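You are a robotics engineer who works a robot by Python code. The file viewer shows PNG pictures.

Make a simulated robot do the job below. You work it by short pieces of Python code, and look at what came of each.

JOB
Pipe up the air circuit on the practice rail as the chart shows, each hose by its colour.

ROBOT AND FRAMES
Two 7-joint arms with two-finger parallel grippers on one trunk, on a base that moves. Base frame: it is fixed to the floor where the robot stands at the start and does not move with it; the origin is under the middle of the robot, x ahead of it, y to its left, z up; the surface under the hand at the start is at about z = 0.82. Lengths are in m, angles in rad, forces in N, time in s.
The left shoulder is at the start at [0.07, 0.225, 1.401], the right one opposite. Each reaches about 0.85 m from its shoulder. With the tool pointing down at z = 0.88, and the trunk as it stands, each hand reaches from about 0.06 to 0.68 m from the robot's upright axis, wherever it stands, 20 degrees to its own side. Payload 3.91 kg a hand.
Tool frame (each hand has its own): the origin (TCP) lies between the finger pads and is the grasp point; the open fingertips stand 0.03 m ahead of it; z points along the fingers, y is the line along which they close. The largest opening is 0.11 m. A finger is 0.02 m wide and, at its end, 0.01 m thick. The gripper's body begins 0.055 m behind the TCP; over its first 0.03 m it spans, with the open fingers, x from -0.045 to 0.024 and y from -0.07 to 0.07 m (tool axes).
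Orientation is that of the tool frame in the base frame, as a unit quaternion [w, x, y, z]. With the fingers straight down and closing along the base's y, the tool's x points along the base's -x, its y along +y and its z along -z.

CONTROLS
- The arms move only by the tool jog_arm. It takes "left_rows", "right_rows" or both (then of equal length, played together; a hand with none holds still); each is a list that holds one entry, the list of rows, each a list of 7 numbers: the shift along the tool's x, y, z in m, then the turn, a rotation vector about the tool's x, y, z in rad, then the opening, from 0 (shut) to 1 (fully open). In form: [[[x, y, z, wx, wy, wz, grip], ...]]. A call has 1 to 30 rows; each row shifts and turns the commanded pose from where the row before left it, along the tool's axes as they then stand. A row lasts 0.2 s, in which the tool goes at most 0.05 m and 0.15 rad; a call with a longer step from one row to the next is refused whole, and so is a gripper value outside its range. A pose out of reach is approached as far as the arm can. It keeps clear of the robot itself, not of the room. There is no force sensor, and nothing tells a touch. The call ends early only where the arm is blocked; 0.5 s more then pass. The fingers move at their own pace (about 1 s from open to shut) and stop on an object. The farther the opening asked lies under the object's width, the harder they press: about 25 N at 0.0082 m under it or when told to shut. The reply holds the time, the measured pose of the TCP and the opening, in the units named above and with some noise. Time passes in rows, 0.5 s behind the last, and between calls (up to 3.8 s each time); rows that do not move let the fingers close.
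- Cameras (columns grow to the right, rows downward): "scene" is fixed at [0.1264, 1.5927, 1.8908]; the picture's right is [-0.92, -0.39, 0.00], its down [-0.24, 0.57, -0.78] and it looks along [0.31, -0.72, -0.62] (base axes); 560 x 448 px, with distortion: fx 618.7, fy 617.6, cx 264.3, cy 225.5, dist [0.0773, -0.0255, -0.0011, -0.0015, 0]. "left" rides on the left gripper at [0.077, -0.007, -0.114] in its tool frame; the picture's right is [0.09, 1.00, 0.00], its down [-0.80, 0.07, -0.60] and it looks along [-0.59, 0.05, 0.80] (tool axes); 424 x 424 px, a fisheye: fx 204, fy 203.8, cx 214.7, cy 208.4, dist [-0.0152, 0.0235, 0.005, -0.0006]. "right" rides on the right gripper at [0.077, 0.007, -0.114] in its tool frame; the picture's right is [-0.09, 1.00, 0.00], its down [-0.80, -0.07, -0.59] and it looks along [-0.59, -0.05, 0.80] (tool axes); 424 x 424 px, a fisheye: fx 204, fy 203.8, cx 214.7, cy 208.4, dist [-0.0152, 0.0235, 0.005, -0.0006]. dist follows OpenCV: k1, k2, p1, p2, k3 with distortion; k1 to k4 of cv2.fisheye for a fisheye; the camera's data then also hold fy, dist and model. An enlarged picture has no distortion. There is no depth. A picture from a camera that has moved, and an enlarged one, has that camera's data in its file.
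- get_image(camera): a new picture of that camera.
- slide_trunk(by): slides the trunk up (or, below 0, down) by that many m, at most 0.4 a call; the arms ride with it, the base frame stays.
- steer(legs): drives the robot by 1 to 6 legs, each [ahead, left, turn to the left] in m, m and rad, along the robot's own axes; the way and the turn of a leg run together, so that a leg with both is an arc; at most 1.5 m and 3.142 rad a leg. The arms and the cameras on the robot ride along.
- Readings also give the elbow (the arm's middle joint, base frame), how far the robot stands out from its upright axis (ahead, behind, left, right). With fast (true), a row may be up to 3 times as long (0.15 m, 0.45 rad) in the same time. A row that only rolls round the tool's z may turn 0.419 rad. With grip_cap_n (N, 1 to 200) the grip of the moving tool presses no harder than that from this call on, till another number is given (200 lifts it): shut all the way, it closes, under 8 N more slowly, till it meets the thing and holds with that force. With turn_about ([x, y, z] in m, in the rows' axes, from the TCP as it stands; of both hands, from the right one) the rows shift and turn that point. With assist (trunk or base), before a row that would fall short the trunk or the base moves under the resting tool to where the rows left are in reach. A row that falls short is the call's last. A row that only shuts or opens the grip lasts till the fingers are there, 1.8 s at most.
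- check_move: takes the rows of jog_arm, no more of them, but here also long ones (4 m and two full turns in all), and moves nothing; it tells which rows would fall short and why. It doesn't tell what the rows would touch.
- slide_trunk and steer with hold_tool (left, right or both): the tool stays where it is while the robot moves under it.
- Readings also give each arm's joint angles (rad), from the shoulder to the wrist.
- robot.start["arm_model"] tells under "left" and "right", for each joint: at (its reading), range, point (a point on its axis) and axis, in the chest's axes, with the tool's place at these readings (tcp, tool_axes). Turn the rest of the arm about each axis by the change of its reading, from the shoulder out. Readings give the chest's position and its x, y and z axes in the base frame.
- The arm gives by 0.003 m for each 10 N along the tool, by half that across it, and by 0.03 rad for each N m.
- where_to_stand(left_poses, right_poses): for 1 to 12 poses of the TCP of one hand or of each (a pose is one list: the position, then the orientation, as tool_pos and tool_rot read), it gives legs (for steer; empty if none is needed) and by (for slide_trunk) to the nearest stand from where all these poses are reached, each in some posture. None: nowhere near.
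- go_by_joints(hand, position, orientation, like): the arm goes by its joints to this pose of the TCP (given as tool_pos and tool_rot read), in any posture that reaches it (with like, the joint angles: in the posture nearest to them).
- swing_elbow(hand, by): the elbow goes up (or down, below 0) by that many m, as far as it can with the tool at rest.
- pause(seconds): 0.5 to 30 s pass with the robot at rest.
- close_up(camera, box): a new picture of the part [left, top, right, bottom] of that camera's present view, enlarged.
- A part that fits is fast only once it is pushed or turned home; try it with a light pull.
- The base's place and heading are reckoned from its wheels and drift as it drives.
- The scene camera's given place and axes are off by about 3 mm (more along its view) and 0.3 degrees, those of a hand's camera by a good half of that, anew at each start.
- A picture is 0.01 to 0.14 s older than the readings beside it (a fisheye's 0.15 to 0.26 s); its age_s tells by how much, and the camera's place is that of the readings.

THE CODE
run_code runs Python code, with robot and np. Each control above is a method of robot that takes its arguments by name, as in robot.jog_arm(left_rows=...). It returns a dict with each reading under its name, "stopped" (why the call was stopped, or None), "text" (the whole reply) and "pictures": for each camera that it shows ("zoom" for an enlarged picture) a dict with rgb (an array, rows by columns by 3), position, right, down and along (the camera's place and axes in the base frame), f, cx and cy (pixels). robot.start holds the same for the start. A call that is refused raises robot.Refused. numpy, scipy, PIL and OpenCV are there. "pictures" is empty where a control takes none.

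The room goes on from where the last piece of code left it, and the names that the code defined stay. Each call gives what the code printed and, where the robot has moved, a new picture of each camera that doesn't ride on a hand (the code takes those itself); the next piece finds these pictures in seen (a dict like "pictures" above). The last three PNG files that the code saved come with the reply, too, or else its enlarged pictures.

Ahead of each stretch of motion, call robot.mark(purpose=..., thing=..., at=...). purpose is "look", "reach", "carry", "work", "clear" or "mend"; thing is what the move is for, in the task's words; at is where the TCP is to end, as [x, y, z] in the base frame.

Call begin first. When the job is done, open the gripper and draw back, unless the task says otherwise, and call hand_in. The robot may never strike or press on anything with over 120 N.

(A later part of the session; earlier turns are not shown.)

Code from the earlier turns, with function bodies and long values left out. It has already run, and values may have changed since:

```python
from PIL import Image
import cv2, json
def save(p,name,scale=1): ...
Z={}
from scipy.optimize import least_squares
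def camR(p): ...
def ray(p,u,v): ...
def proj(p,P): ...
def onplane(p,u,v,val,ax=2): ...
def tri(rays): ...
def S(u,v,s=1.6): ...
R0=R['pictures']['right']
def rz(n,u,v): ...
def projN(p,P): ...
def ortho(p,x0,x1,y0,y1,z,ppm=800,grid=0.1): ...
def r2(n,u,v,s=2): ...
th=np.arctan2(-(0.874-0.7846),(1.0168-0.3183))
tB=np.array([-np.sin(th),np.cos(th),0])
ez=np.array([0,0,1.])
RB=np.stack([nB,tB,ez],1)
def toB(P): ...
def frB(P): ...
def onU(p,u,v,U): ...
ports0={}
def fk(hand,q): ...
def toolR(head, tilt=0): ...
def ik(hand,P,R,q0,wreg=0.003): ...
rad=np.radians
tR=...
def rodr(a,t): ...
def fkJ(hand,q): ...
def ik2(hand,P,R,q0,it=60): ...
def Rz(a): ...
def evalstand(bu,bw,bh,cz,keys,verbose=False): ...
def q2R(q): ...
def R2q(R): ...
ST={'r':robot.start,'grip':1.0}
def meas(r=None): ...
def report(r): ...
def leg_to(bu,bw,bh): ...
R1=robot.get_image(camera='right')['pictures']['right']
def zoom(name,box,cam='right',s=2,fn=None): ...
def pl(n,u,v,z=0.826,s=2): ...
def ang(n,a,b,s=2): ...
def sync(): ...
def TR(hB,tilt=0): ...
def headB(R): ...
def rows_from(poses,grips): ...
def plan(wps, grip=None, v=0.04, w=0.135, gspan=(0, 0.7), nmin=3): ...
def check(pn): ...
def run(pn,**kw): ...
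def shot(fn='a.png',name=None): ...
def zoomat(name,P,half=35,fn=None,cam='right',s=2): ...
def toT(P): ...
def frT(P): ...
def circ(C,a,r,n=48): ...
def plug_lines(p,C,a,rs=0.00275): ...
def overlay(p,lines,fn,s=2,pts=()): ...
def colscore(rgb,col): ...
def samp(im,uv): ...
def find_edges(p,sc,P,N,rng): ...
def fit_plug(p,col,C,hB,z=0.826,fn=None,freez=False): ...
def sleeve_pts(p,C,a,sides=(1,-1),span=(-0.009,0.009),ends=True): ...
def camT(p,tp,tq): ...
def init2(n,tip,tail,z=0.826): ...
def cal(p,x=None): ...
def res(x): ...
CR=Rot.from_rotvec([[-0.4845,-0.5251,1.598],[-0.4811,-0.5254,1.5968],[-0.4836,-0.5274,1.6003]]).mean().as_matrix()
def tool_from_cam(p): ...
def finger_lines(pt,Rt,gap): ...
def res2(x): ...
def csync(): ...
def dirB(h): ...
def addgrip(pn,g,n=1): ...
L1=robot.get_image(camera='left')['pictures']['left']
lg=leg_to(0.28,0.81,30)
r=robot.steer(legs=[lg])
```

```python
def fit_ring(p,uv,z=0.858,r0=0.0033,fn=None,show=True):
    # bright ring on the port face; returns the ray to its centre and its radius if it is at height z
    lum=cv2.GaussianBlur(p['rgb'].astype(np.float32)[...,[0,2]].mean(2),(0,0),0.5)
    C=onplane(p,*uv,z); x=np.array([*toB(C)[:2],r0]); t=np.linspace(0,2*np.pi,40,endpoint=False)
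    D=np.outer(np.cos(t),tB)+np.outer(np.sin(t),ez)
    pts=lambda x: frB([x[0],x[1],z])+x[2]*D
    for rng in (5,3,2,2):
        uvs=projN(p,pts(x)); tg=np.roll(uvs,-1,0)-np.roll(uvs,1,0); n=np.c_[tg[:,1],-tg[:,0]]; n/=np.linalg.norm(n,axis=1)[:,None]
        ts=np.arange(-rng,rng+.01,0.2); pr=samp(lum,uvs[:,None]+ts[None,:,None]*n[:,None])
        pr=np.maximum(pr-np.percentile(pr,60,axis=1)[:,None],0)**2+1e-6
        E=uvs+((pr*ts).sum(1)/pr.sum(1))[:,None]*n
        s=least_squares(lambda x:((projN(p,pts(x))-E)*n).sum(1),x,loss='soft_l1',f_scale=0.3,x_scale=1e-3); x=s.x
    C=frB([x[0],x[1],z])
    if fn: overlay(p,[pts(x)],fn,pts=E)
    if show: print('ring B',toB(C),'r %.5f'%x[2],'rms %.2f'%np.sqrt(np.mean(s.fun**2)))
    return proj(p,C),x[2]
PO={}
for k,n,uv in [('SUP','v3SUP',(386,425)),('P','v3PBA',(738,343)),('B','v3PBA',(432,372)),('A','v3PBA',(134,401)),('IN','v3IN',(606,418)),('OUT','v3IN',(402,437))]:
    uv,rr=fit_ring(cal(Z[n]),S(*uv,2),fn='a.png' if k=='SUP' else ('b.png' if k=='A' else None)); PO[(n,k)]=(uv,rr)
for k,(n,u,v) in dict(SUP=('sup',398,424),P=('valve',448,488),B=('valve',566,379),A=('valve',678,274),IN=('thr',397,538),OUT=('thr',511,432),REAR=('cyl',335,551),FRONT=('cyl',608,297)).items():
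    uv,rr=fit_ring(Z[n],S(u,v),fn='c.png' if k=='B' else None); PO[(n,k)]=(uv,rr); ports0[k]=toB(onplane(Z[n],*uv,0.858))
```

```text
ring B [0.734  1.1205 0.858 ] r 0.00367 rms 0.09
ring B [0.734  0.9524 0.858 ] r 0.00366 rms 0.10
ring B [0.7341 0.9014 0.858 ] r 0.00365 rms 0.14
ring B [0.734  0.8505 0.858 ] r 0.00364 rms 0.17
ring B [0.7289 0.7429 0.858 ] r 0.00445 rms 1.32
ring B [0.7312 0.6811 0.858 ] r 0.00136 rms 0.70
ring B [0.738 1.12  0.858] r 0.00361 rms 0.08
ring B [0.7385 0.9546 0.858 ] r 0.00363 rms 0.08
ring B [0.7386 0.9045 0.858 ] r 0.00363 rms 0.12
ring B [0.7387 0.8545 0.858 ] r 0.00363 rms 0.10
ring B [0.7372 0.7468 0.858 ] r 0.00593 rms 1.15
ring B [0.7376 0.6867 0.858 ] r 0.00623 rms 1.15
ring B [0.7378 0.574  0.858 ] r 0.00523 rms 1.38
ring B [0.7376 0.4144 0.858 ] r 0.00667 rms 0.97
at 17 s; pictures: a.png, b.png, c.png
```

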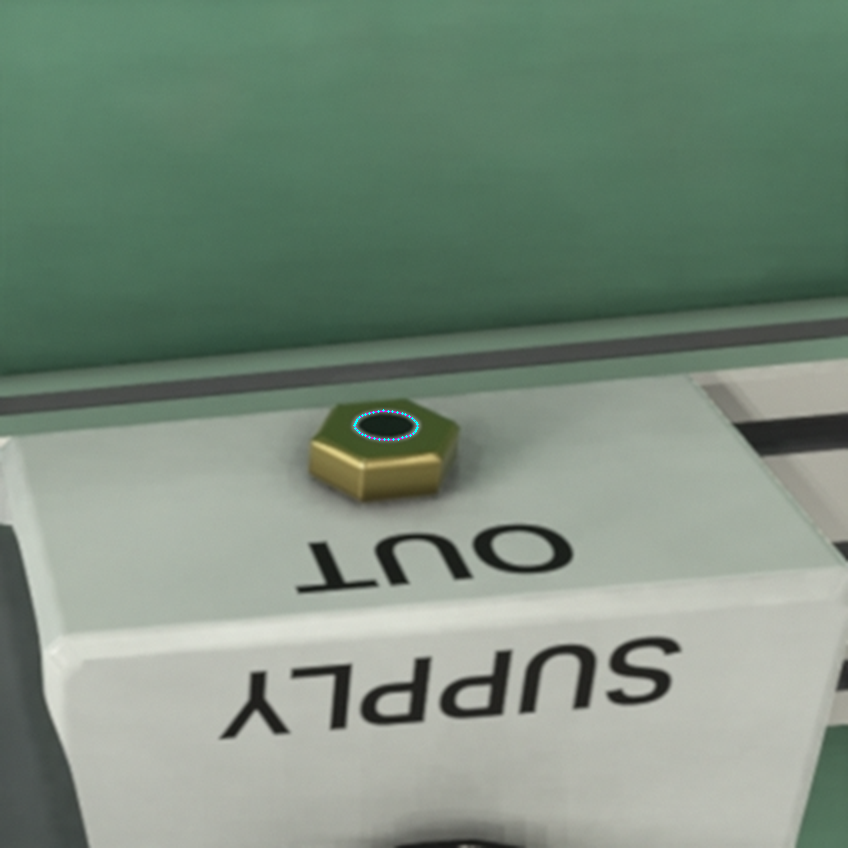

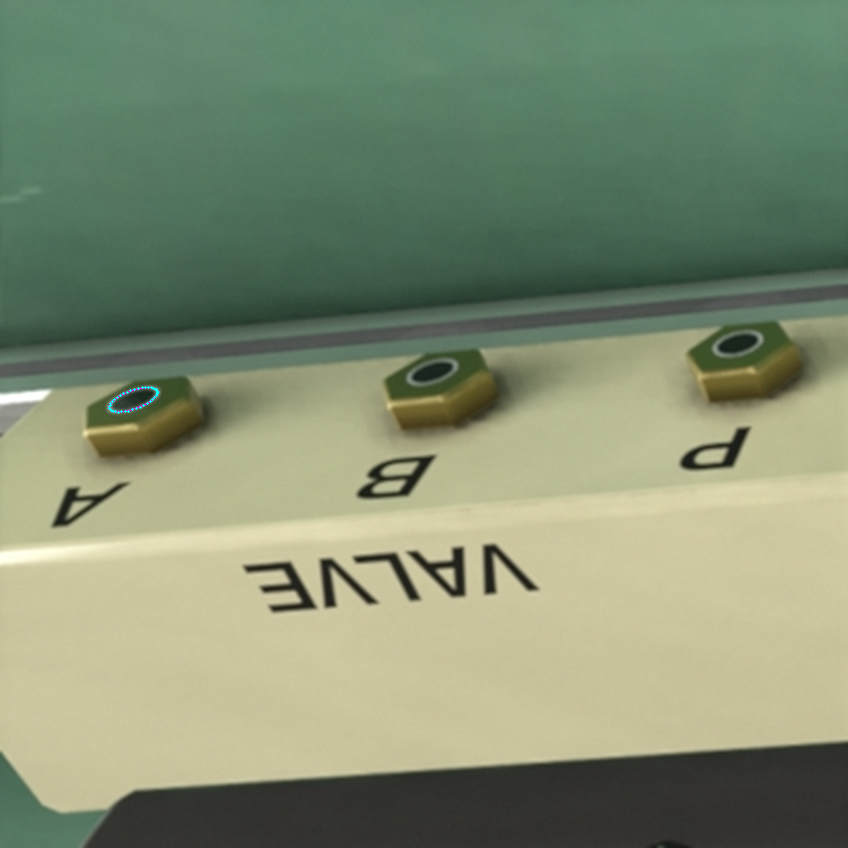

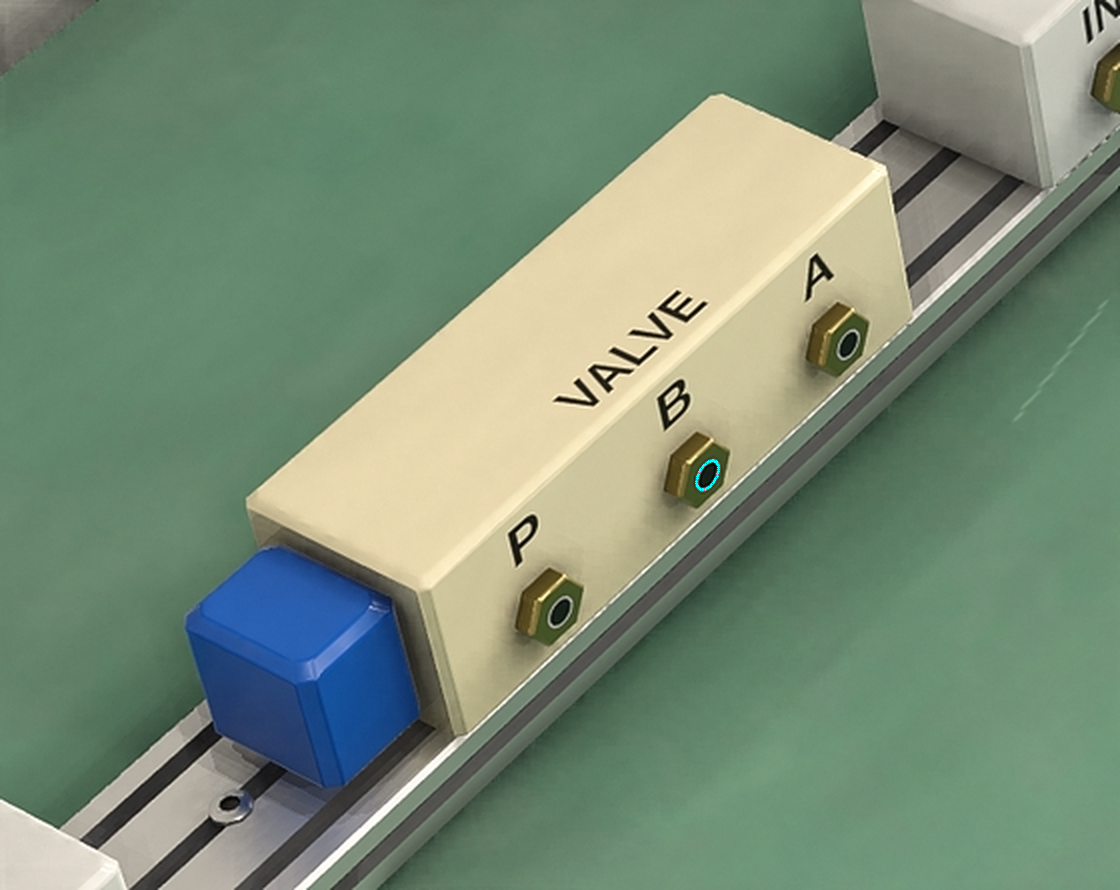

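```python
def crop(p,box,s): 
    return Image.fromarray(p['rgb']).crop(box).resize(((box[2]-box[0])*s,(box[3]-box[1])*s),Image.BICUBIC)
Rm_=dict(R0); Rm_['rgb']=R1['rgb']
im=Image.new('RGB',(1200,600)); im.paste(crop(R1,(125,165,165,205),15),(0,0)); im.paste(crop(R1,(272,155,312,195),15),(600,0)); im.save('a.png')
im=Image.new('RGB',(1200,600)); im.paste(crop(Z['b1h'],(55,285,115,345),10),(0,0)); im.paste(crop(Z['b1h'],(295,260,355,320),10),(600,0)); im.save('b.png')
im=Image.new('RGB',(1200,600)); im.paste(crop(Z['b1l'],(125,150,185,210),10),(0,0)); im.paste(crop(Z['b1l'],(225,140,285,200),10),(600,0)); im.save('c.png')
```

```text
at 17 s; pictures: a.png, b.png, c.png
```

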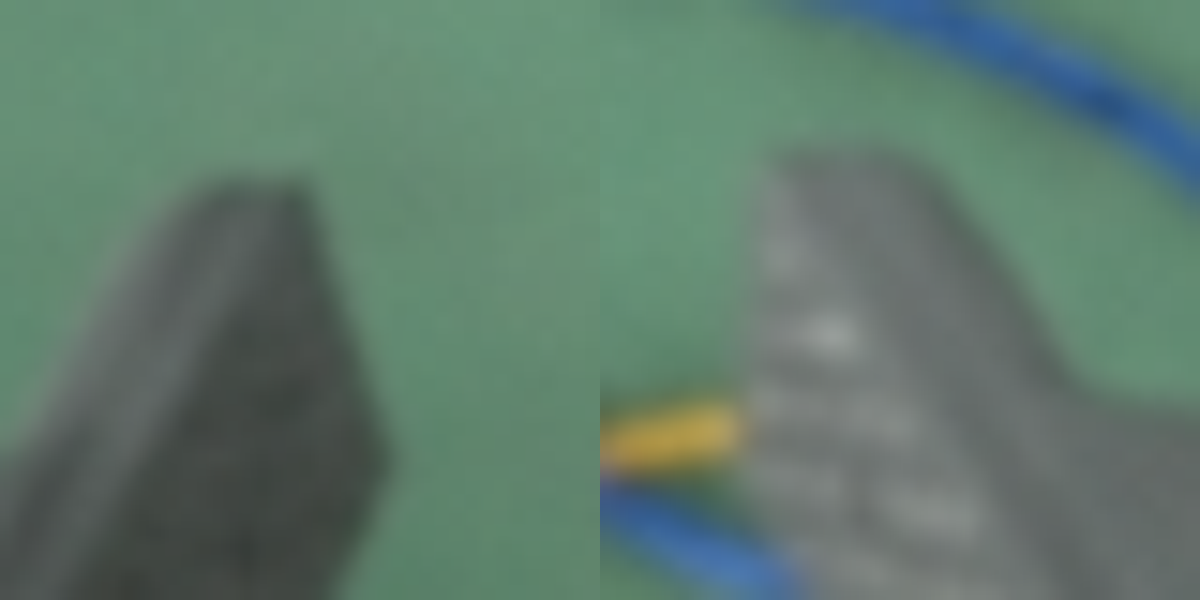

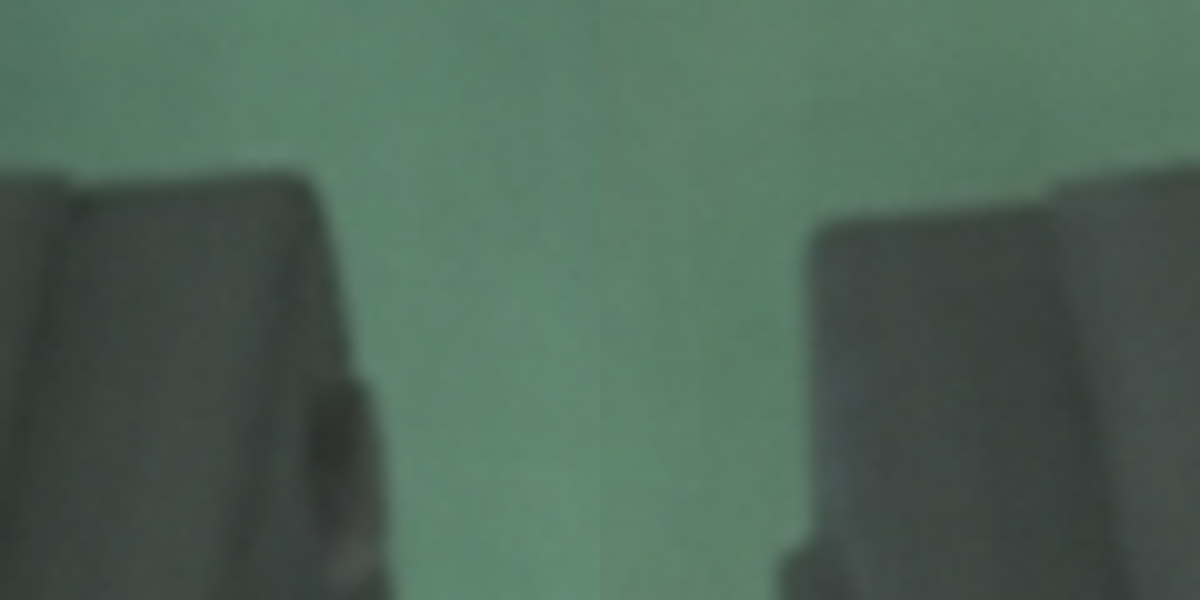

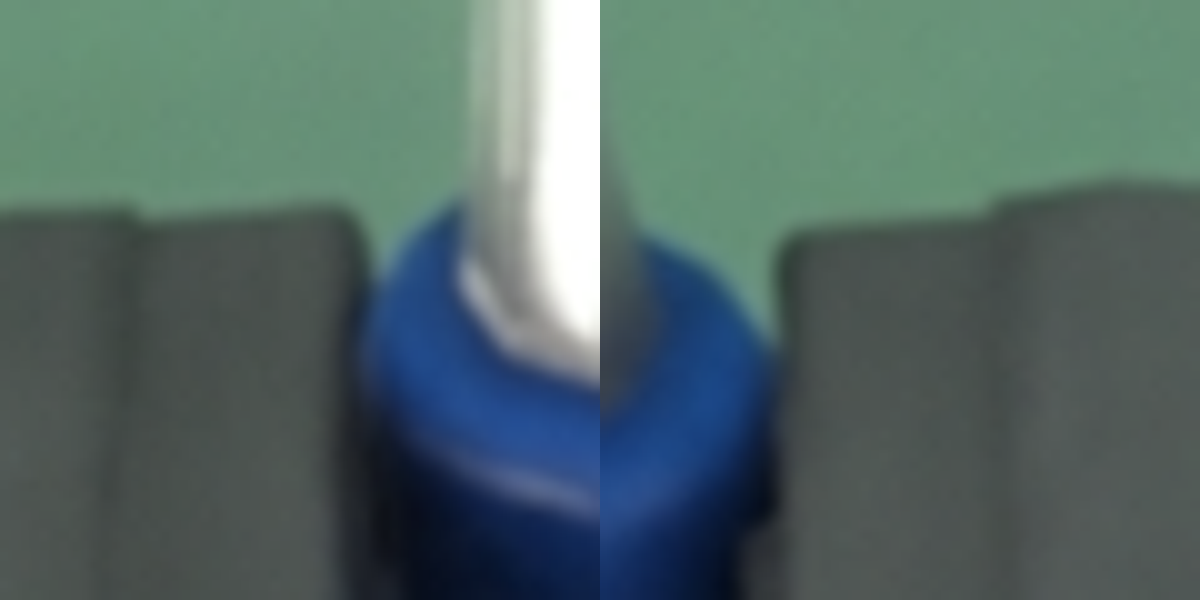

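```python
FO=[(R1,0.11,(145.3,175.97),(282.2,164.2)),(Z['b1h'],0.0305,(86.0,301.3),(315.3,281.5)),(Z['b1l'],0.0108,(160.3,169.7),(242.0,162.7))]
def fres(x):
    out=[]
    for p,gap,a,b in FO:
        pt_,Rt_=tool_from_cam(p); ydir=np.array([x[3],1,x[4]])
        for uv,sg in ((a,-1),(b,1)):
            P=pt_+Rt_@(x[:3]+sg*(gap+x[5])/2*ydir); out.append((proj(p,P)-uv)/(0.25 if p is R1 else 0.6))
    return np.r_[np.concatenate(out),x[4]/0.004]
sf=least_squares(fres,[0.007,0,0.03,0,0,0.002],x_scale=1e-3); print(sf.x,sf.fun, np.sqrt(np.diag(np.linalg.inv(sf.jac.T@sf.jac))))
for nm,P in [('tip',[0,0,0.03])]: pass
print('cam z v3 raw',Z['v3SUP']['position'],cal(Z['v3SUP'])['position'])
for zz in (0.858,0.860):
    print([toB(onplane(Z[n],*PO[(n,k)][0],zz)) for n,k in [('v3SUP','SUP'),('v3PBA','P'),('v3PBA','B'),('v3PBA','A')]])
```

```text
[ 0.0071 -0.001   0.0296  0.0034  0.0022  0.0017] [ 1.5556  3.2083  0.5693  3.6719 -0.9496 -0.5861  0.3071 -0.9578  0.4664 -0.6234 -0.6767 -0.7086  0.5557] [0.0002 0.     0.0005 0.0028 0.0036 0.0001]
cam z v3 raw [0.7366 0.9645 1.0897] [0.7328 0.9653 1.0901]
[array([0.7368, 1.1202, 0.858 ]), array([0.737 , 0.9525, 0.858 ]), array([0.737 , 0.9017, 0.858 ]), array([0.7371, 0.8509, 0.858 ])]
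[array([0.7357, 1.1196, 0.86  ]), array([0.7359, 0.9534, 0.86  ]), array([0.7359, 0.903 , 0.86  ]), array([0.736 , 0.8526, 0.86  ])]
at 17 s; pictures: none, as the robot has not moved
```

```python
CAL=np.r_[CR.T@np.array([0.0027,0.001,0.0004]),0,0,0]
bx,by,bh=ST['r']['robot x, y, heading']; bb=toB([bx,by,0]); print(bb,np.degrees(bh-th))
for cz in (1.36,1.33,1.30,1.27):
    o=evalstand(bb[0],bb[1],np.degrees(bh-th),cz,['SUP','P','y1','y1b','r2','r','y2','y2b','FRONT','REAR','b2']); print(cz,{k:round(float(v),2) for k,v in o.items()})
evalstand(bb[0],bb[1],np.degrees(bh-th),1.31,list(tR),True);
```

```text
[0.2878 0.8228 0.    ] 30.097270916848586
1.36 {'SUP': 0.15, 'P': 0.35, 'y1': 0.45, 'y1b': 0.52, 'r2': 0.17, 'r': 0.15, 'y2': 0.46, 'y2b': 0.5, 'FRONT': 0.34, 'REAR': 0.29, 'b2': 0.29}
1.33 {'SUP': 0.14, 'P': 0.26, 'y1': 0.55, 'y1b': 0.63, 'r2': 0.06, 'r': 0.05, 'y2': 0.36, 'y2b': 0.4, 'FRONT': 0.25, 'REAR': 0.25, 'b2': 0.42}
1.3 {'SUP': 0.14, 'P': 0.18, 'y1': 0.56, 'y1b': 0.53, 'r2': 0.0, 'r': 0.19, 'y2': 0.28, 'y2b': 0.31, 'FRONT': 0.17, 'REAR': 0.16, 'b2': 0.32}
1.27 {'SUP': 0.15, 'P': 0.1, 'y1': 0.46, 'y1b': 0.44, 'r2': -0.04, 'r': 0.16, 'y2': 0.2, 'y2b': 0.22, 'FRONT': 0.08, 'REAR': 0.08, 'b2': 0.23}
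P [ 0.09  0.04 -0.42  1.73  0.31 -1.8   0.64] 0.0000 0.20 [0.5  0.68 1.01]
b2 [-0.54  0.12 -0.09  2.16  0.93 -1.64  1.3 ] 0.0000 0.36 [0.36 0.56 1.04]
y2 [ 0.15  0.07  0.76  1.54 -0.44 -1.7  -1.52] 0.0000 0.30 [0.53 0.66 1.02]
A [-0.15  0.08 -0.18  1.96  0.21 -1.8   0.51] 0.0000 0.20 [0.45 0.63 1.01]
IN [-0.34  0.06  0.07  2.1   0.38 -1.78  0.11] 0.0001 0.22 [0.4  0.6  1.02]
y1 [ 0.04  0.77  1.65  0.67  0.63 -1.41 -0.25] 0.0000 0.60 [0.58 0.47 1.11]
y1b [-0.02  0.72  1.72  0.76  0.68 -1.45 -0.37] 0.0000 0.56 [0.56 0.47 1.1 ]
OUT [-0.39  0.04  0.2   2.13  0.56 -1.78 -0.19] 0.0001 0.22 [0.38 0.6  1.03]
REAR [-0.37 -0.01  0.53  2.08  0.75 -1.82 -0.72] 0.0000 0.19 [0.38 0.61 1.02]
FRONT [-0.1  -0.    1.15  1.84  0.37 -1.81 -0.98] 0.0000 0.19 [0.45 0.63 1.01]
r [-0.19  0.29  2.36  1.3  -0.8  -1.67 -2.57] 0.0001 0.20 [0.45 0.54 1.03]
r2 [-0.94  0.21  1.69  1.06 -1.45 -0.65 -1.43] 0.0001 0.02 [0.3  0.47 1.14]
B [-0.04  0.07 -0.3   1.85  0.24 -1.81  0.6 ] 0.0000 0.20 [0.47 0.65 1.01]
SUP [ 0.47 -0.26 -0.5   1.12  0.19 -1.66  0.9 ] 0.0000 0.14 [0.54 0.81 1.06]
b1 [-0.11  0.6   1.84  0.94  0.97 -1.51 -0.12] 0.0000 0.49 [0.52 0.48 1.07]
y2b [ 0.24  0.16  0.73  1.37 -0.5  -1.67 -1.43] 0.0000 0.34 [0.56 0.65 1.03]
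at 17 s; pictures: none, as the robot has not moved
```

```python
r=robot.slide_trunk(by=-0.05); report(r); pt,Rt=csync(); ST['h']=0
zoomat('v4SUP',frB([0.738,1.12,0.861]),35); zoomat('v4PBA',frB([0.738,0.904,0.861]),40)
for n,k,w in [('v4SUP','SUP',1.12),('v4PBA','P',0.954),('v4PBA','B',0.904),('v4PBA','A',0.854)]:
    p=cal(Z[n]); PO[(n,k)]=fit_ring(p,proj(p,frB([0.733,w,0.861])),z=0.861,r0=0.0036,fn='b.png' if k=='B' else 'c.png' if k=='SUP' else None)
pn=plan([([0.697,1.1195,0.8865],0)],v=0.03); check(pn)
```

```text
t 18.2 stopped None tcpB [0.6837 1.0457 0.9234] head -0.85 zaxisB [-0.0001  0.002  -1.    ] gap 0.0108 q [0.19, -0.08, -0.562, 1.567, 0.18, -1.77, 0.929] base [0.39, 0.7797, 0.398] chest [0.3943, 0.7848, 1.3521]
cam tool B [0.684  1.045  0.9238] head -0.65 z [-0.0017 -0.0001 -1.    ]
ring B [0.7337 1.121  0.861 ] r 0.00383 rms 1.26
ring B [0.7329 0.9536 0.861 ] r 0.00637 rms 1.14
ring B [0.7331 0.904  0.861 ] r 0.00639 rms 1.17
ring B [0.7333 0.8539 0.861 ] r 0.00636 rms 1.19
5 rows; max step 0.0234 0.003
right hand would fall short: row 3, 4, 5 (row 3: the arm would meet the robot's body; short by 0.024 m and 0.0 rad; another posture of the arm reaches the last pose; with assist the robot looks for a place from which the rows are in reach)
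at 18 s; pictures: scene, c.png, b.png
```

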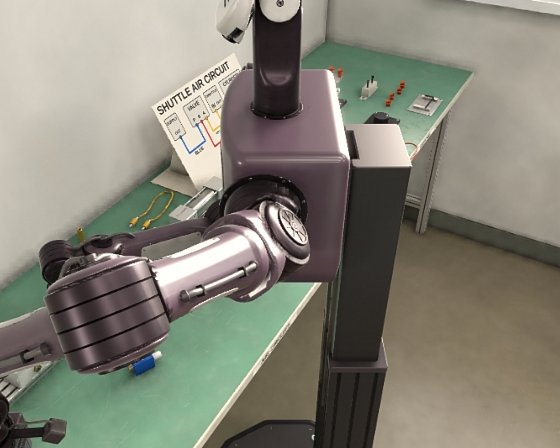

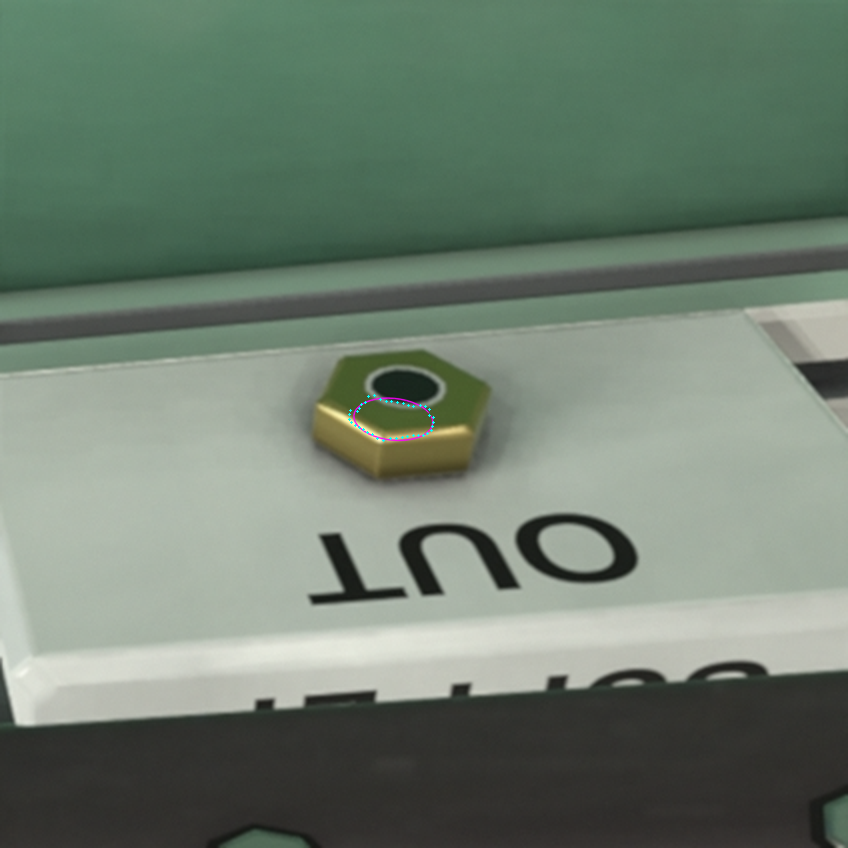

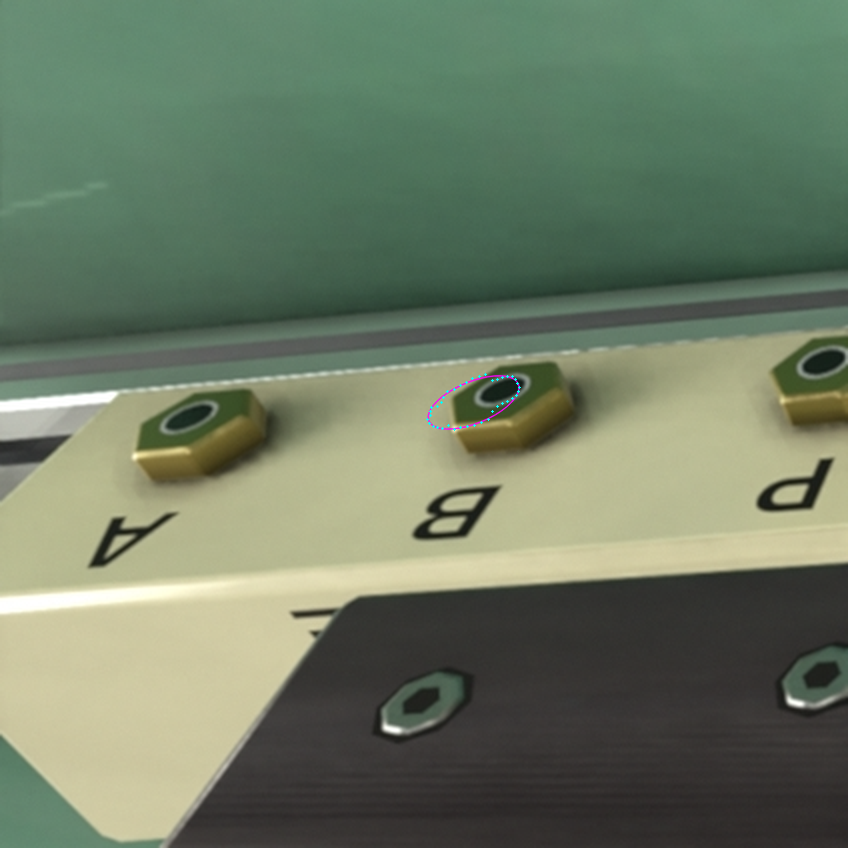

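```python
def find_port(p,PB,rng=0.009,fn=None,z=None):
    z=PB[2] if z is None else z
    lum=cv2.GaussianBlur(p['rgb'].astype(np.float32)[...,[0,2]].mean(2),(0,0),0.6); t=np.linspace(0,2*np.pi,32,endpoint=False)
    D=np.outer(np.cos(t),tB)+np.outer(np.sin(t),ez); g=np.arange(-rng,rng,0.0002)
    G=np.array([[PB[0]+a,PB[1]+b,z] for a in g for b in g])@RB.T
    v=lambda r: samp(lum,projN(p,G[:,None]+r*D[None]))
    a=v(0.00363); sc=np.percentile(np.minimum(a-v(0.0024),a-v(0.0047)),40,axis=1)
    uv,rr=fit_ring(p,proj(p,G[sc.argmax()]),z=z,r0=0.00363,fn=fn); return toB(onplane(p,*uv,z)),uv,rr
res4={}
for n,k,w in [('v4SUP','SUP',1.12),('v4PBA','B',0.904),('v4PBA','A',0.854),('v3SUP','SUP',1.12),('v3PBA','P',0.954),('v3PBA','B',0.904),('v3PBA','A',0.854)]:
    P_,uv,rr=find_port(cal(Z[n]),[0.733,w,0.861]); PO[(n,k)]=(uv,rr)
def family(PB,h,q0,steps=14):
    bx,by,bh=ST['r']['robot x, y, heading']; c=np.array(ST['r']['chest position'])
    P=Rz(-bh)@(frB(PB)-c); R=Rz(-bh)@TR(h); q=np.array(q0,float)
    for s_ in range(steps):
        for k in range(30):
            p,r,J,ps=fkJ('right',q); e=np.r_[P-p,cv2.Rodrigues(R@r.T)[0].ravel()]; dq=np.linalg.pinv(J,1e-3)@e; q=q+dq*min(1,0.2/np.abs(dq).max())
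        print(q.round(2),toB(Rz(bh)@ps[3]+c).round(3))
        nv=np.linalg.svd(J)[2][-1]; nv*=np.sign(nv[1]); q=q+0.25*nv
q0=ST['r']['right_joint angles']; print(toB(ST['r']['right_elbow']))
family(toB(pt),0,q0,7); print(); family([0.725,1.12,0.886],0,q0,7)
```

```text
ring B [0.7297 1.1218 0.861 ] r 0.00356 rms 0.12
ring B [0.7314 0.9093 0.861 ] r 0.00356 rms 0.12
ring B [0.7316 0.8595 0.861 ] r 0.00356 rms 0.18
ring B [0.7323 1.1202 0.861 ] r 0.00361 rms 0.10
ring B [0.7324 0.955  0.861 ] r 0.00360 rms 0.10
ring B [0.7325 0.9049 0.861 ] r 0.00359 rms 0.14
ring B [0.7325 0.8549 0.861 ] r 0.00358 rms 0.18
[0.5093 0.7287 1.0639]
[ 0.2  -0.09 -0.56  1.55  0.17 -1.77  0.92] [0.509 0.734 1.064]
[ 0.22 -0.07 -0.62  1.54  0.37 -1.77  0.78] [0.517 0.734 1.065]
[ 0.25 -0.06 -0.68  1.52  0.56 -1.78  0.64] [0.525 0.735 1.067]
[ 0.28 -0.05 -0.73  1.49  0.76 -1.8   0.5 ] [0.534 0.739 1.07 ]
[ 0.33 -0.04 -0.79  1.45  0.95 -1.82  0.36] [0.543 0.744 1.074]
[ 0.37 -0.04 -0.85  1.41  1.14 -1.85  0.23] [0.554 0.75  1.079]
[ 0.43 -0.04 -0.92  1.36  1.32 -1.9   0.1 ] [0.566 0.756 1.085]

[ 0.45 -0.26 -0.48  1.03  0.15 -1.55  0.91] [0.542 0.811 1.102]
[ 0.46 -0.25 -0.46  1.04 -0.03 -1.56  1.08] [0.546 0.808 1.102]
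code30:18: RuntimeWarning: divide by zero encountered in scalar divide
  p,r,J,ps=fkJ('right',q); e=np.r_[P-p,cv2.Rodrigues(R@r.T)[0].ravel()]; dq=np.linalg.pinv(J,1e-3)@e; q=q+dq*min(1,0.2/np.abs(dq).max())
[ 0.47 -0.24 -0.44  1.03 -0.22 -1.55  1.24] [0.551 0.807 1.103]
[ 0.49 -0.23 -0.42  1.   -0.4  -1.54  1.4 ] [0.558 0.807 1.105]
[ 0.52 -0.22 -0.4   0.97 -0.58 -1.53  1.57] [0.566 0.809 1.11 ]
[ 0.57 -0.21 -0.4   0.92 -0.76 -1.5   1.73] [0.576 0.812 1.116]
[ 0.62 -0.2  -0.43  0.85 -0.91 -1.45  1.89] [0.589 0.816 1.125]
at 18 s; pictures: none, as the robot has not moved
```

```python
for bh_ in (38,42,46):
    print(bh_); evalstand(0.288,0.823,bh_,1.352,['SUP','P','b2','y2','A','IN','y1','OUT','REAR'],True)
print(robot.where_to_stand(right_poses=[[*map(float,frB([0.725,1.12,0.886])),*map(float,R2q(TR(0)))]])['text'])
```

```text
38
SUP [ 0.37 -0.16 -0.4   1.19  0.2  -1.59  0.89] 0.0000 0.24 [0.54 0.81 1.08]
P [-0.04  0.06 -0.28  1.74  0.36 -1.69  0.58] 0.0000 0.32 [0.49 0.68 1.05]
b2 [-0.53 -0.25  0.21  2.07  0.98 -1.44  0.94] 0.0001 0.15 [0.33 0.66 1.09]
y2 [ 0.07  0.09  0.96  1.48 -0.52 -1.59 -1.48] 0.0000 0.42 [0.53 0.67 1.06]
A [-0.28  0.06 -0.06  1.94  0.39 -1.67  0.35] 0.0000 0.33 [0.44 0.63 1.06]
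IN [-0.41 -0.01  0.17  2.04  0.73 -1.65 -0.22] 0.0000 0.35 [0.4  0.62 1.07]
y1 [-0.32  0.84  2.    0.35  0.04 -1.24  0.25] 0.0002 0.32 [0.57 0.46 1.18]
OUT [-0.42 -0.05  0.31  2.04  0.96 -1.67 -0.6 ] 0.0000 0.34 [0.39 0.63 1.07]
REAR [-0.32 -0.13  0.73  1.96  1.   -1.7  -1.07] 0.0000 0.27 [0.4  0.66 1.06]
42
SUP [ 0.33 -0.12 -0.37  1.26  0.3  -1.62  0.82] 0.0000 0.29 [0.55 0.81 1.08]
P [-0.1   0.07 -0.2   1.79  0.37 -1.69  0.57] 0.0000 0.32 [0.49 0.68 1.05]
b2 [-0.52 -0.37  0.35  2.09  0.98 -1.42  0.85] 0.0002 0.04 [0.33 0.69 1.1 ]
y2 [ 0.05  0.07  1.06  1.5  -0.49 -1.59 -1.55] 0.0000 0.42 [0.53 0.69 1.05]
A [-0.33  0.05  0.    1.98  0.46 -1.67  0.28] 0.0000 0.34 [0.44 0.64 1.06]
IN [-0.44 -0.03  0.22  2.05  0.9  -1.65 -0.38] 0.0000 0.35 [0.4  0.63 1.07]
y1 [-0.49  0.87  2.17  0.22 -0.01 -1.18  0.26] 0.0097 0.19 [0.58 0.45 1.21]
OUT [-0.43 -0.1   0.41  2.05  1.02 -1.66 -0.7 ] 0.0000 0.30 [0.39 0.64 1.07]
REAR [-0.3  -0.17  0.85  1.97  1.02 -1.7  -1.14] 0.0000 0.23 [0.41 0.68 1.06]
46
SUP [ 0.29 -0.07 -0.33  1.33  0.38 -1.64  0.76] 0.0000 0.33 [0.55 0.81 1.07]
P [-0.16  0.07 -0.13  1.84  0.39 -1.69  0.55] 0.0000 0.32 [0.49 0.68 1.05]
b2 [-0.47 -0.4   0.49  2.11  0.98 -1.4   0.74] 0.0775 0.00 [0.34 0.71 1.09]
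y2 [ 0.03  0.06  1.17  1.52 -0.45 -1.59 -1.62] 0.0000 0.42 [0.54 0.7  1.05]
A [-0.37  0.03  0.06  2.01  0.56 -1.66  0.19] 0.0000 0.35 [0.44 0.64 1.07]
IN [-0.46 -0.07  0.29  2.07  1.01 -1.65 -0.5 ] 0.0000 0.34 [0.41 0.64 1.07]
y1 [-0.66  0.92  2.34  0.03 -0.   -1.11  0.24] 0.0430 0.00 [0.59 0.48 1.18]
OUT [-0.43 -0.17  0.52  2.07  1.04 -1.66 -0.78] 0.0000 0.24 [0.39 0.66 1.07]
REAR [-0.28 -0.21  0.98  1.97  1.02 -1.7  -1.21] 0.0000 0.19 [0.42 0.69 1.06]
legs: [[0.075, 0.075, 0.0]]
by: 0.0
at 18 s; pictures: scene
```

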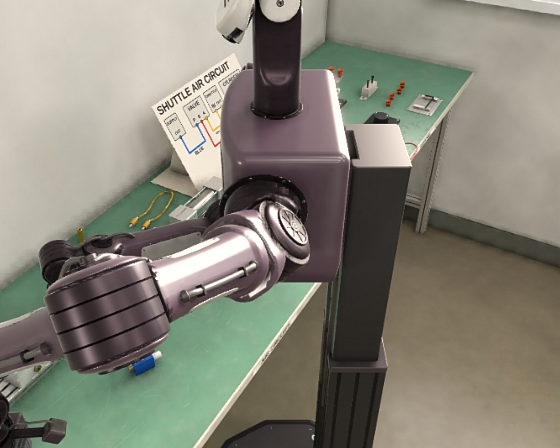

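```python
tR['b2']=(0.65,0.77,0.851,-95)
evalstand(0.292,0.895,33,1.352,['SUP','P','b2','y2','y2b','A','IN'],True)
print(toB(ST['r']['chest position']), leg_to(0.292,0.895,33))
bq=np.array([0.292,0.895,0])+Rz(rad(33-30.1))@(toB(pt)-[0.2878,0.8228,0]); print(bq)
```

```text
SUP [ 0.24 -0.1  -0.47  1.38  0.33 -1.65  0.72] 0.0000 0.31 [0.52 0.82 1.07]
P [-0.16  0.07 -0.22  1.85  0.32 -1.69  0.48] 0.0000 0.32 [0.46 0.71 1.05]
b2 [-0.55 -0.23  0.16  2.08  0.98 -1.44  1.  ] 0.0001 0.17 [0.32 0.72 1.09]
y2 [ 0.1   0.16  0.98  1.38 -0.56 -1.57 -1.57] 0.0000 0.44 [0.54 0.71 1.06]
y2b [ 0.17  0.27  0.91  1.22 -0.55 -1.53 -1.52] 0.0000 0.48 [0.57 0.69 1.07]
A [-0.35  0.04  0.01  1.99  0.44 -1.66  0.14] 0.0000 0.35 [0.41 0.69 1.06]
IN [-0.4  -0.04  0.27  2.03  0.81 -1.66 -0.5 ] 0.0000 0.34 [0.38 0.69 1.07]
[0.2915 0.8285 1.3521] [0.041255998053335546, 0.05928066089028902, 0.05066217979438847]
[0.6764 1.1369 0.9238]
at 18 s; pictures: none, as the robot has not moved
```

```python
r=robot.steer(legs=[leg_to(0.294,0.888,32)]); report(r); pt,Rt=csync(); ST['h']=2
Z['v5']=shot('a.png')
zoomat('v5SUP',frB([0.733,1.12,0.861]),35,'b.png'); zoomat('v5PBA',frB([0.733,0.915,0.861]),40,'c.png')
```

```text
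t 20.1 stopped None tcpB [0.6843 1.1266 0.9229] head 1.11 zaxisB [-0.002  -0.0001 -1.    ] gap 0.0108 q [0.19, -0.08, -0.562, 1.567, 0.18, -1.77, 0.929] base [0.4032, 0.8469, 0.43] chest [0.4106, 0.854, 1.3522]
cam tool B [0.6835 1.1266 0.9239] head 1.25 z [-0.0005  0.0004 -1.    ]
at 20 s; pictures: scene, a.png, b.png, c.png
```

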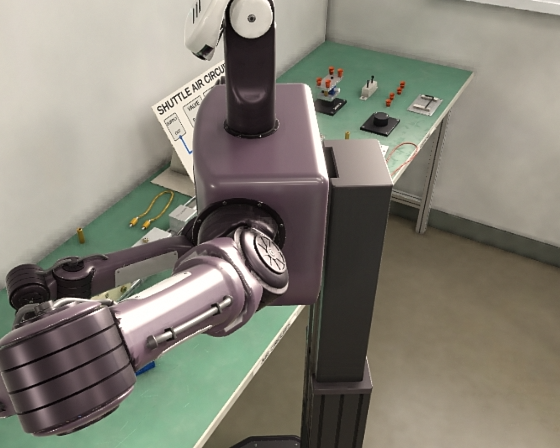

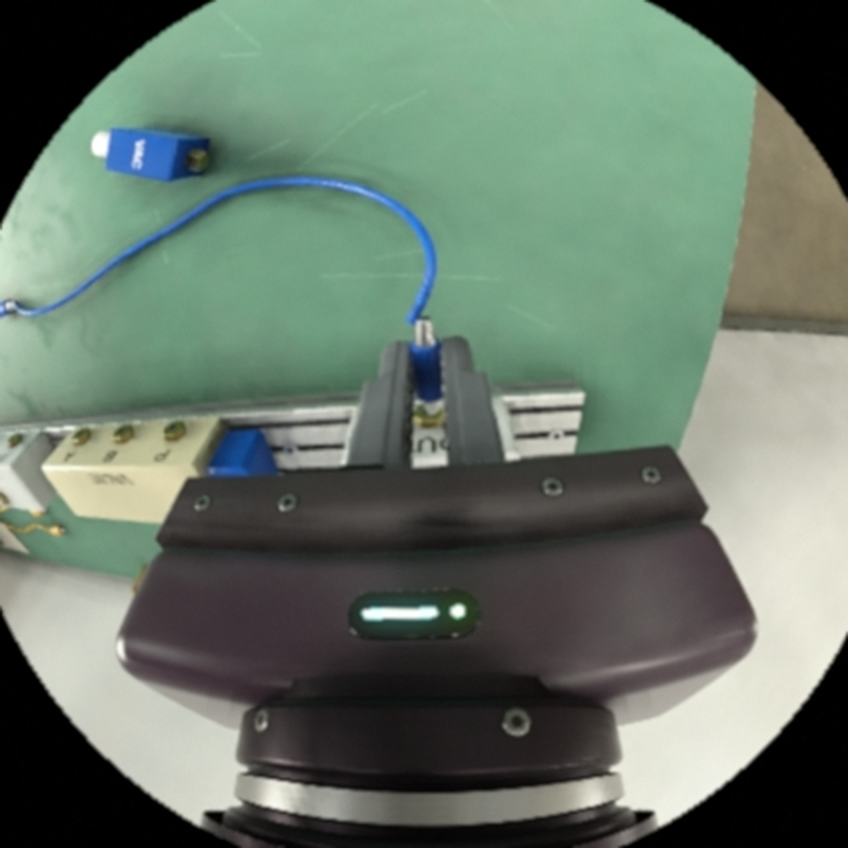

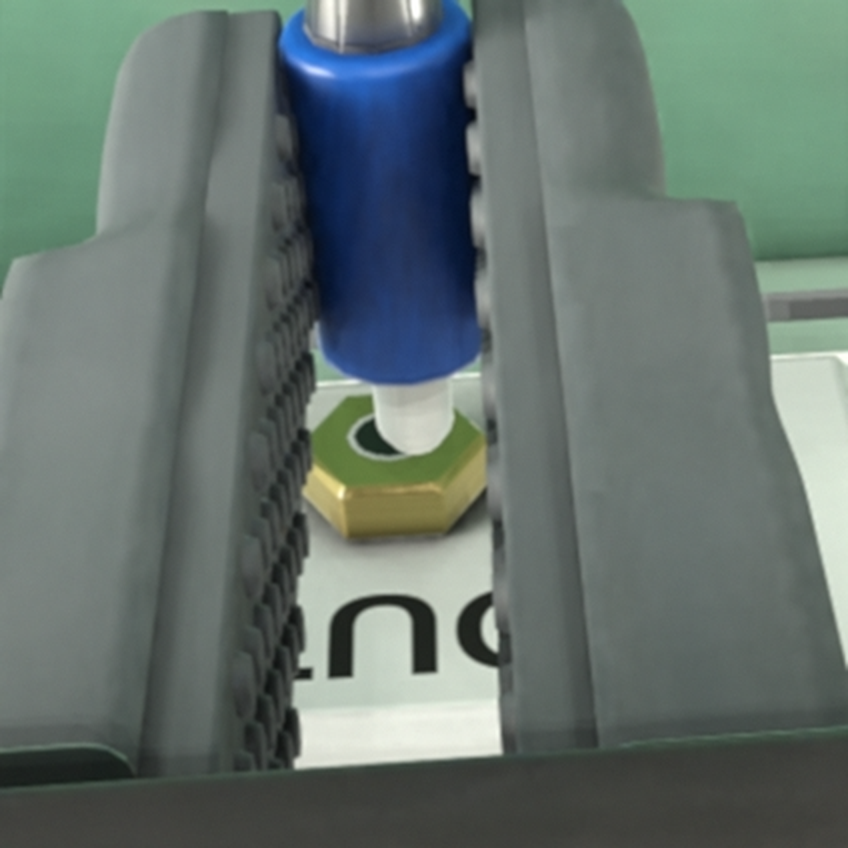

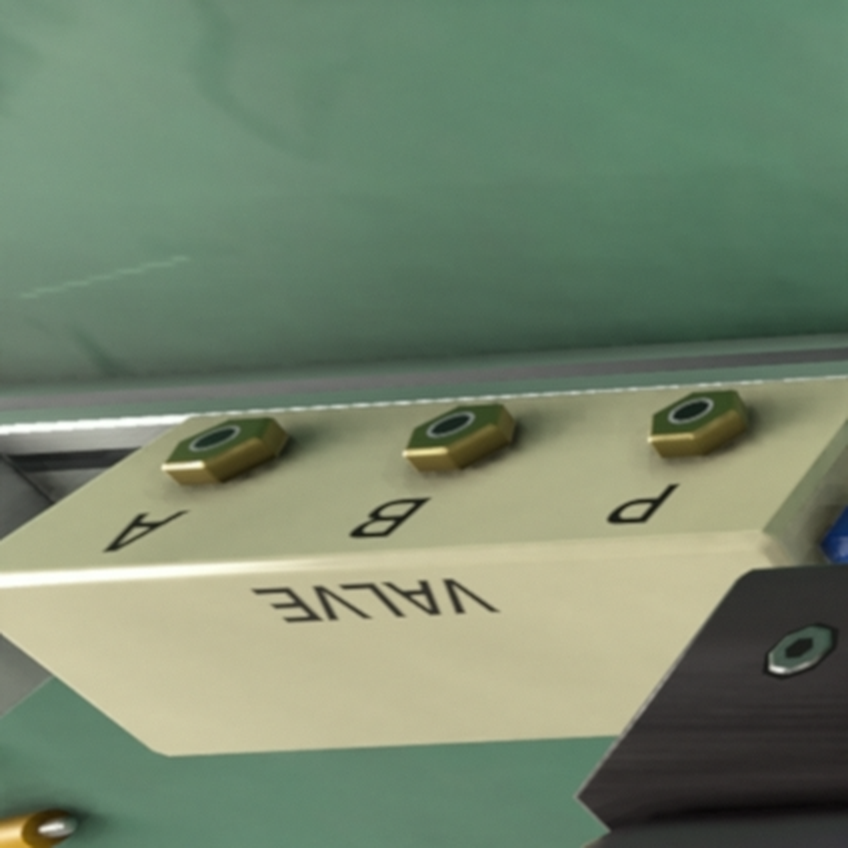

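```python
pt,Rt=csync()
zoomat('v5SUP',frB([0.733,1.12,0.861]),35); zoomat('v5PBA',frB([0.733,0.915,0.861]),40)
for n,k,w in [('v5SUP','SUP',1.122),('v5PBA','P',0.956),('v5PBA','B',0.906),('v5PBA','A',0.856)]:
    P_,uv,rr=find_port(cal(Z[n]),[0.731,w,0.861],fn='c.png' if k=='SUP' else None); PO[(n,k)]=(uv,rr)
print('SUP manual',toB(onplane(cal(Z['v5SUP']),*S(388,435,2),0.861)))
def fit_held(p,col,x0=(-0.002,0.0,0.026,0.0,0.0),fn=None,zfix=None,rad_=0.006):
    # sleeve pose in the tool frame: centre x,y,z, yaw, pitch(tip up>0)
    pt_,Rt_=tool_from_cam(p); p=cal(p); sc=colscore(p['rgb'],col); x=np.array(x0,float)
    def un(x): 
        a=np.array([-np.cos(x[3])*np.cos(x[4]),np.sin(x[3])*np.cos(x[4]),-np.sin(x[4])]); return pt_+Rt_@x[:3],Rt_@a
    def pts(x):
        P,N=sleeve_pts(p,*un(x)); return P[20:],N[20:]
    for rng in (10,8,5,3,3):
        E,n,g=find_edges(p,sc,*pts(x),rng); w=g>0.3*np.median(g)
        f=lambda x:np.r_[(((projN(p,pts(x)[0])-E)*n).sum(1))[w],(x[2]-x0[2])/0.0003,x[3]/0.01,(x[4]-x0[4])/0.003]
        s=least_squares(f,x,loss='soft_l1',f_scale=0.5,x_scale=[1e-3,1e-3,1e-3,.05,.05]); x=s.x
    if fn: overlay(p,plug_lines(p,*un(x),rs=0.003),fn,pts=E[w])
    print('held',x,'rms %.2f'%np.sqrt(np.mean(s.fun**2))); return x
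zoomat('h5',pt+Rt@[0,0,0.025],35)
fit_held(Z['b1g'],'blue'); xh=fit_held(Z['h5'],'blue',fn='a.png')
zoomat('l5',frB([0.71,1.12,0.88]),25,'b.png',cam='left')
```

```text
cam tool B [0.6826 1.1215 0.9242] head 1.12 z [-0.0032  0.0008 -1.    ]
ring B [0.7313 1.1175 0.861 ] r 0.00289 rms 1.14
ring B [0.7311 0.9535 0.861 ] r 0.00358 rms 0.17
ring B [0.7311 0.9036 0.861 ] r 0.00355 rms 0.23
ring B [0.7292 0.8546 0.861 ] r 0.00546 rms 1.23
SUP manual [0.7313 1.1181 0.861 ]
held [-0.002  -0.      0.0261  0.0039 -0.0003] rms 0.75
held [-0.0033 -0.0001  0.0281 -0.0011 -0.0005] rms 1.67
at 20 s; pictures: c.png, a.png, b.png
```

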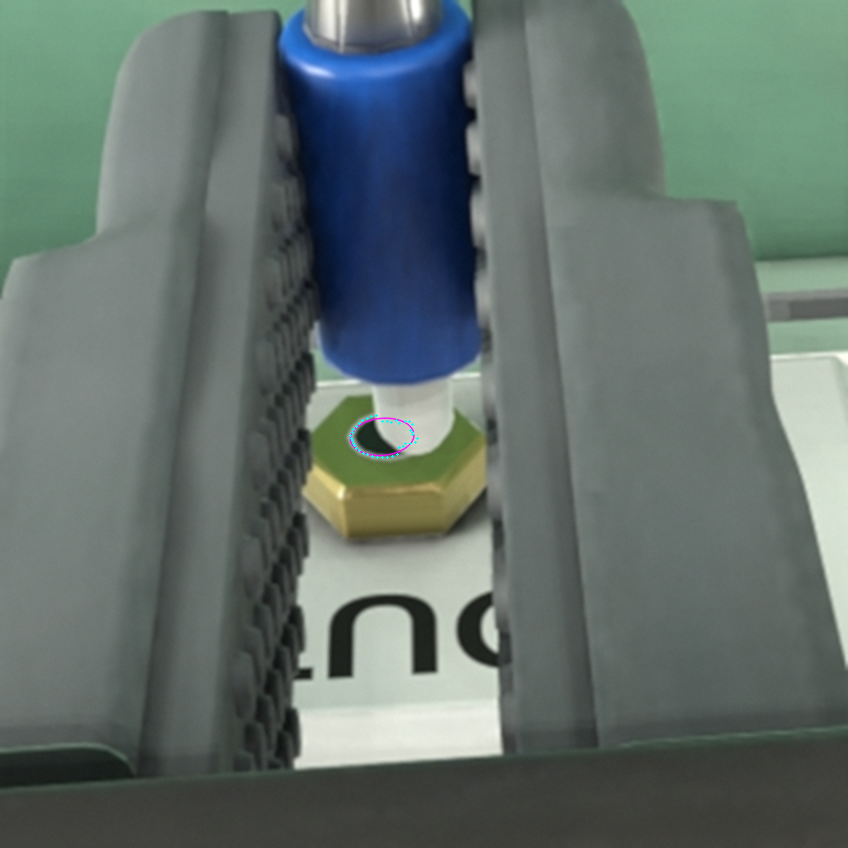

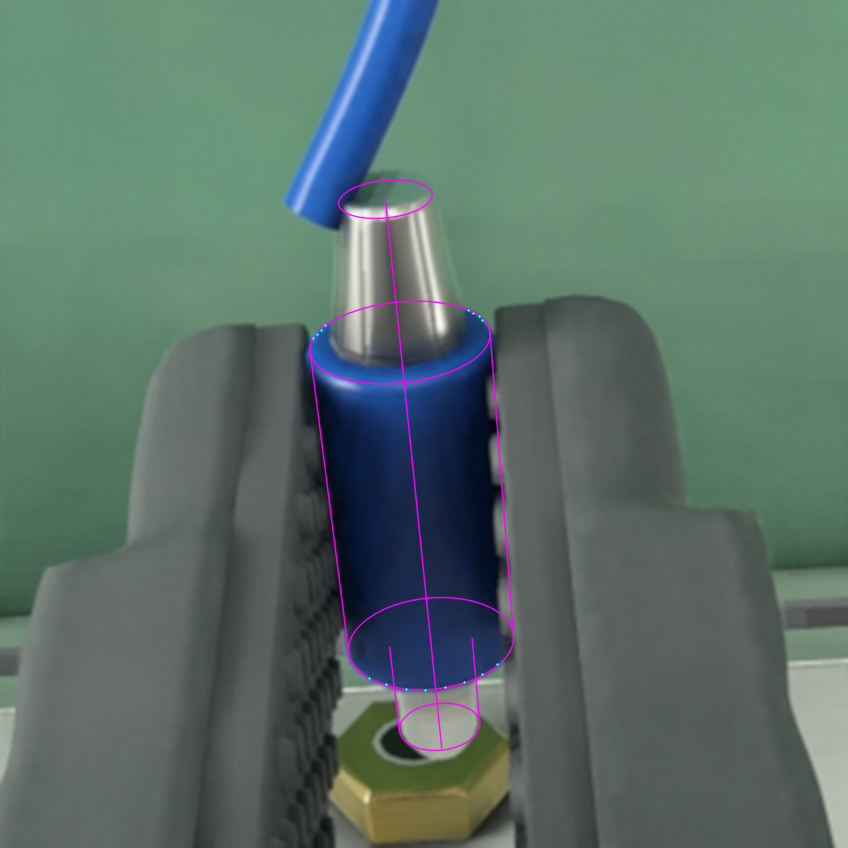

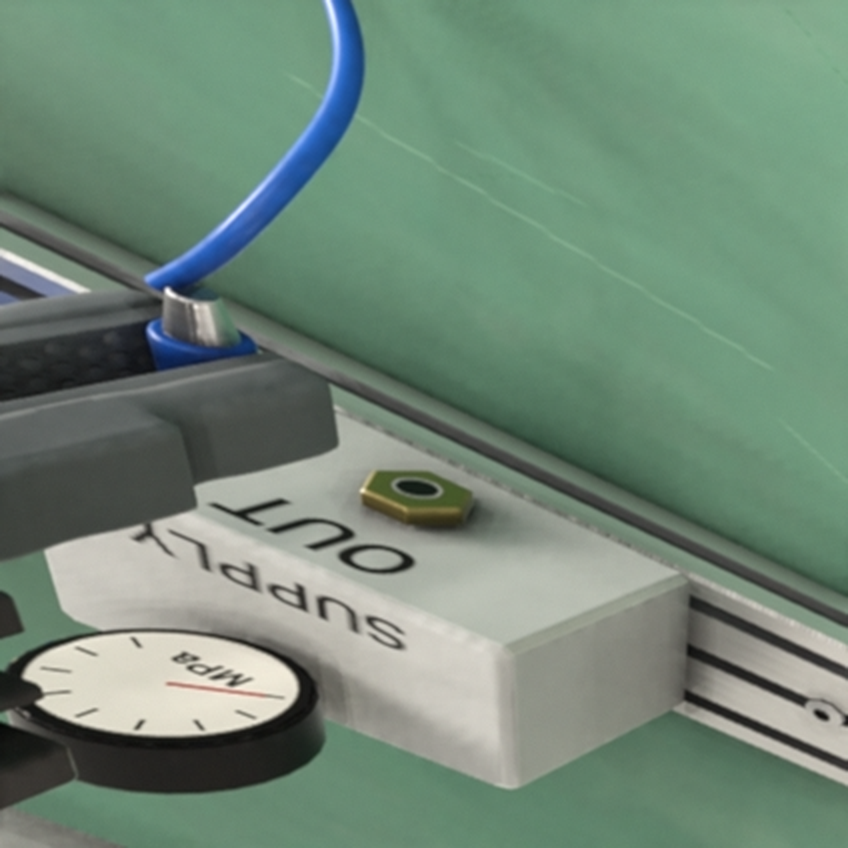

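```python
r=robot.pause(seconds=0.6); report(r); pt,Rt=csync()
zoomat('h5',pt+Rt@[0,0,0.025],35,'a.png'); zoomat('v5PBA',frB([0.733,0.915,0.861]),40)
for n,k,w in [('v5PBA','P',0.956),('v5PBA','B',0.906)]:
    P_,uv,rr=find_port(cal(Z[n]),[0.731,w,0.861]); PO[(n,k)]=(uv,rr)
zoomat('l5',frB([0.70,1.12,0.88]),25,'b.png',cam='left')
xh=fit_held(Z['h5'],'blue',fn='c.png')
```

```text
t 20.9 stopped None tcpB [0.6841 1.124  0.924 ] head 1.11 zaxisB [-0.0021  0.0018 -1.    ] gap 0.0108 q [0.192, -0.082, -0.562, 1.566, 0.182, -1.77, 0.929] base [0.4031, 0.8466, 0.43] chest [0.4088, 0.8497, 1.3527]
cam tool B [0.6813 1.1256 0.9243] head 1.11 z [-0.0011  0.0008 -1.    ]
ring B [0.7301 0.9587 0.861 ] r 0.00357 rms 0.15
ring B [0.7301 0.9087 0.861 ] r 0.00355 rms 0.40
held [-0.0034 -0.0001  0.0283 -0.0003 -0.0005] rms 1.80
at 21 s; pictures: scene, a.png, b.png, c.png
```

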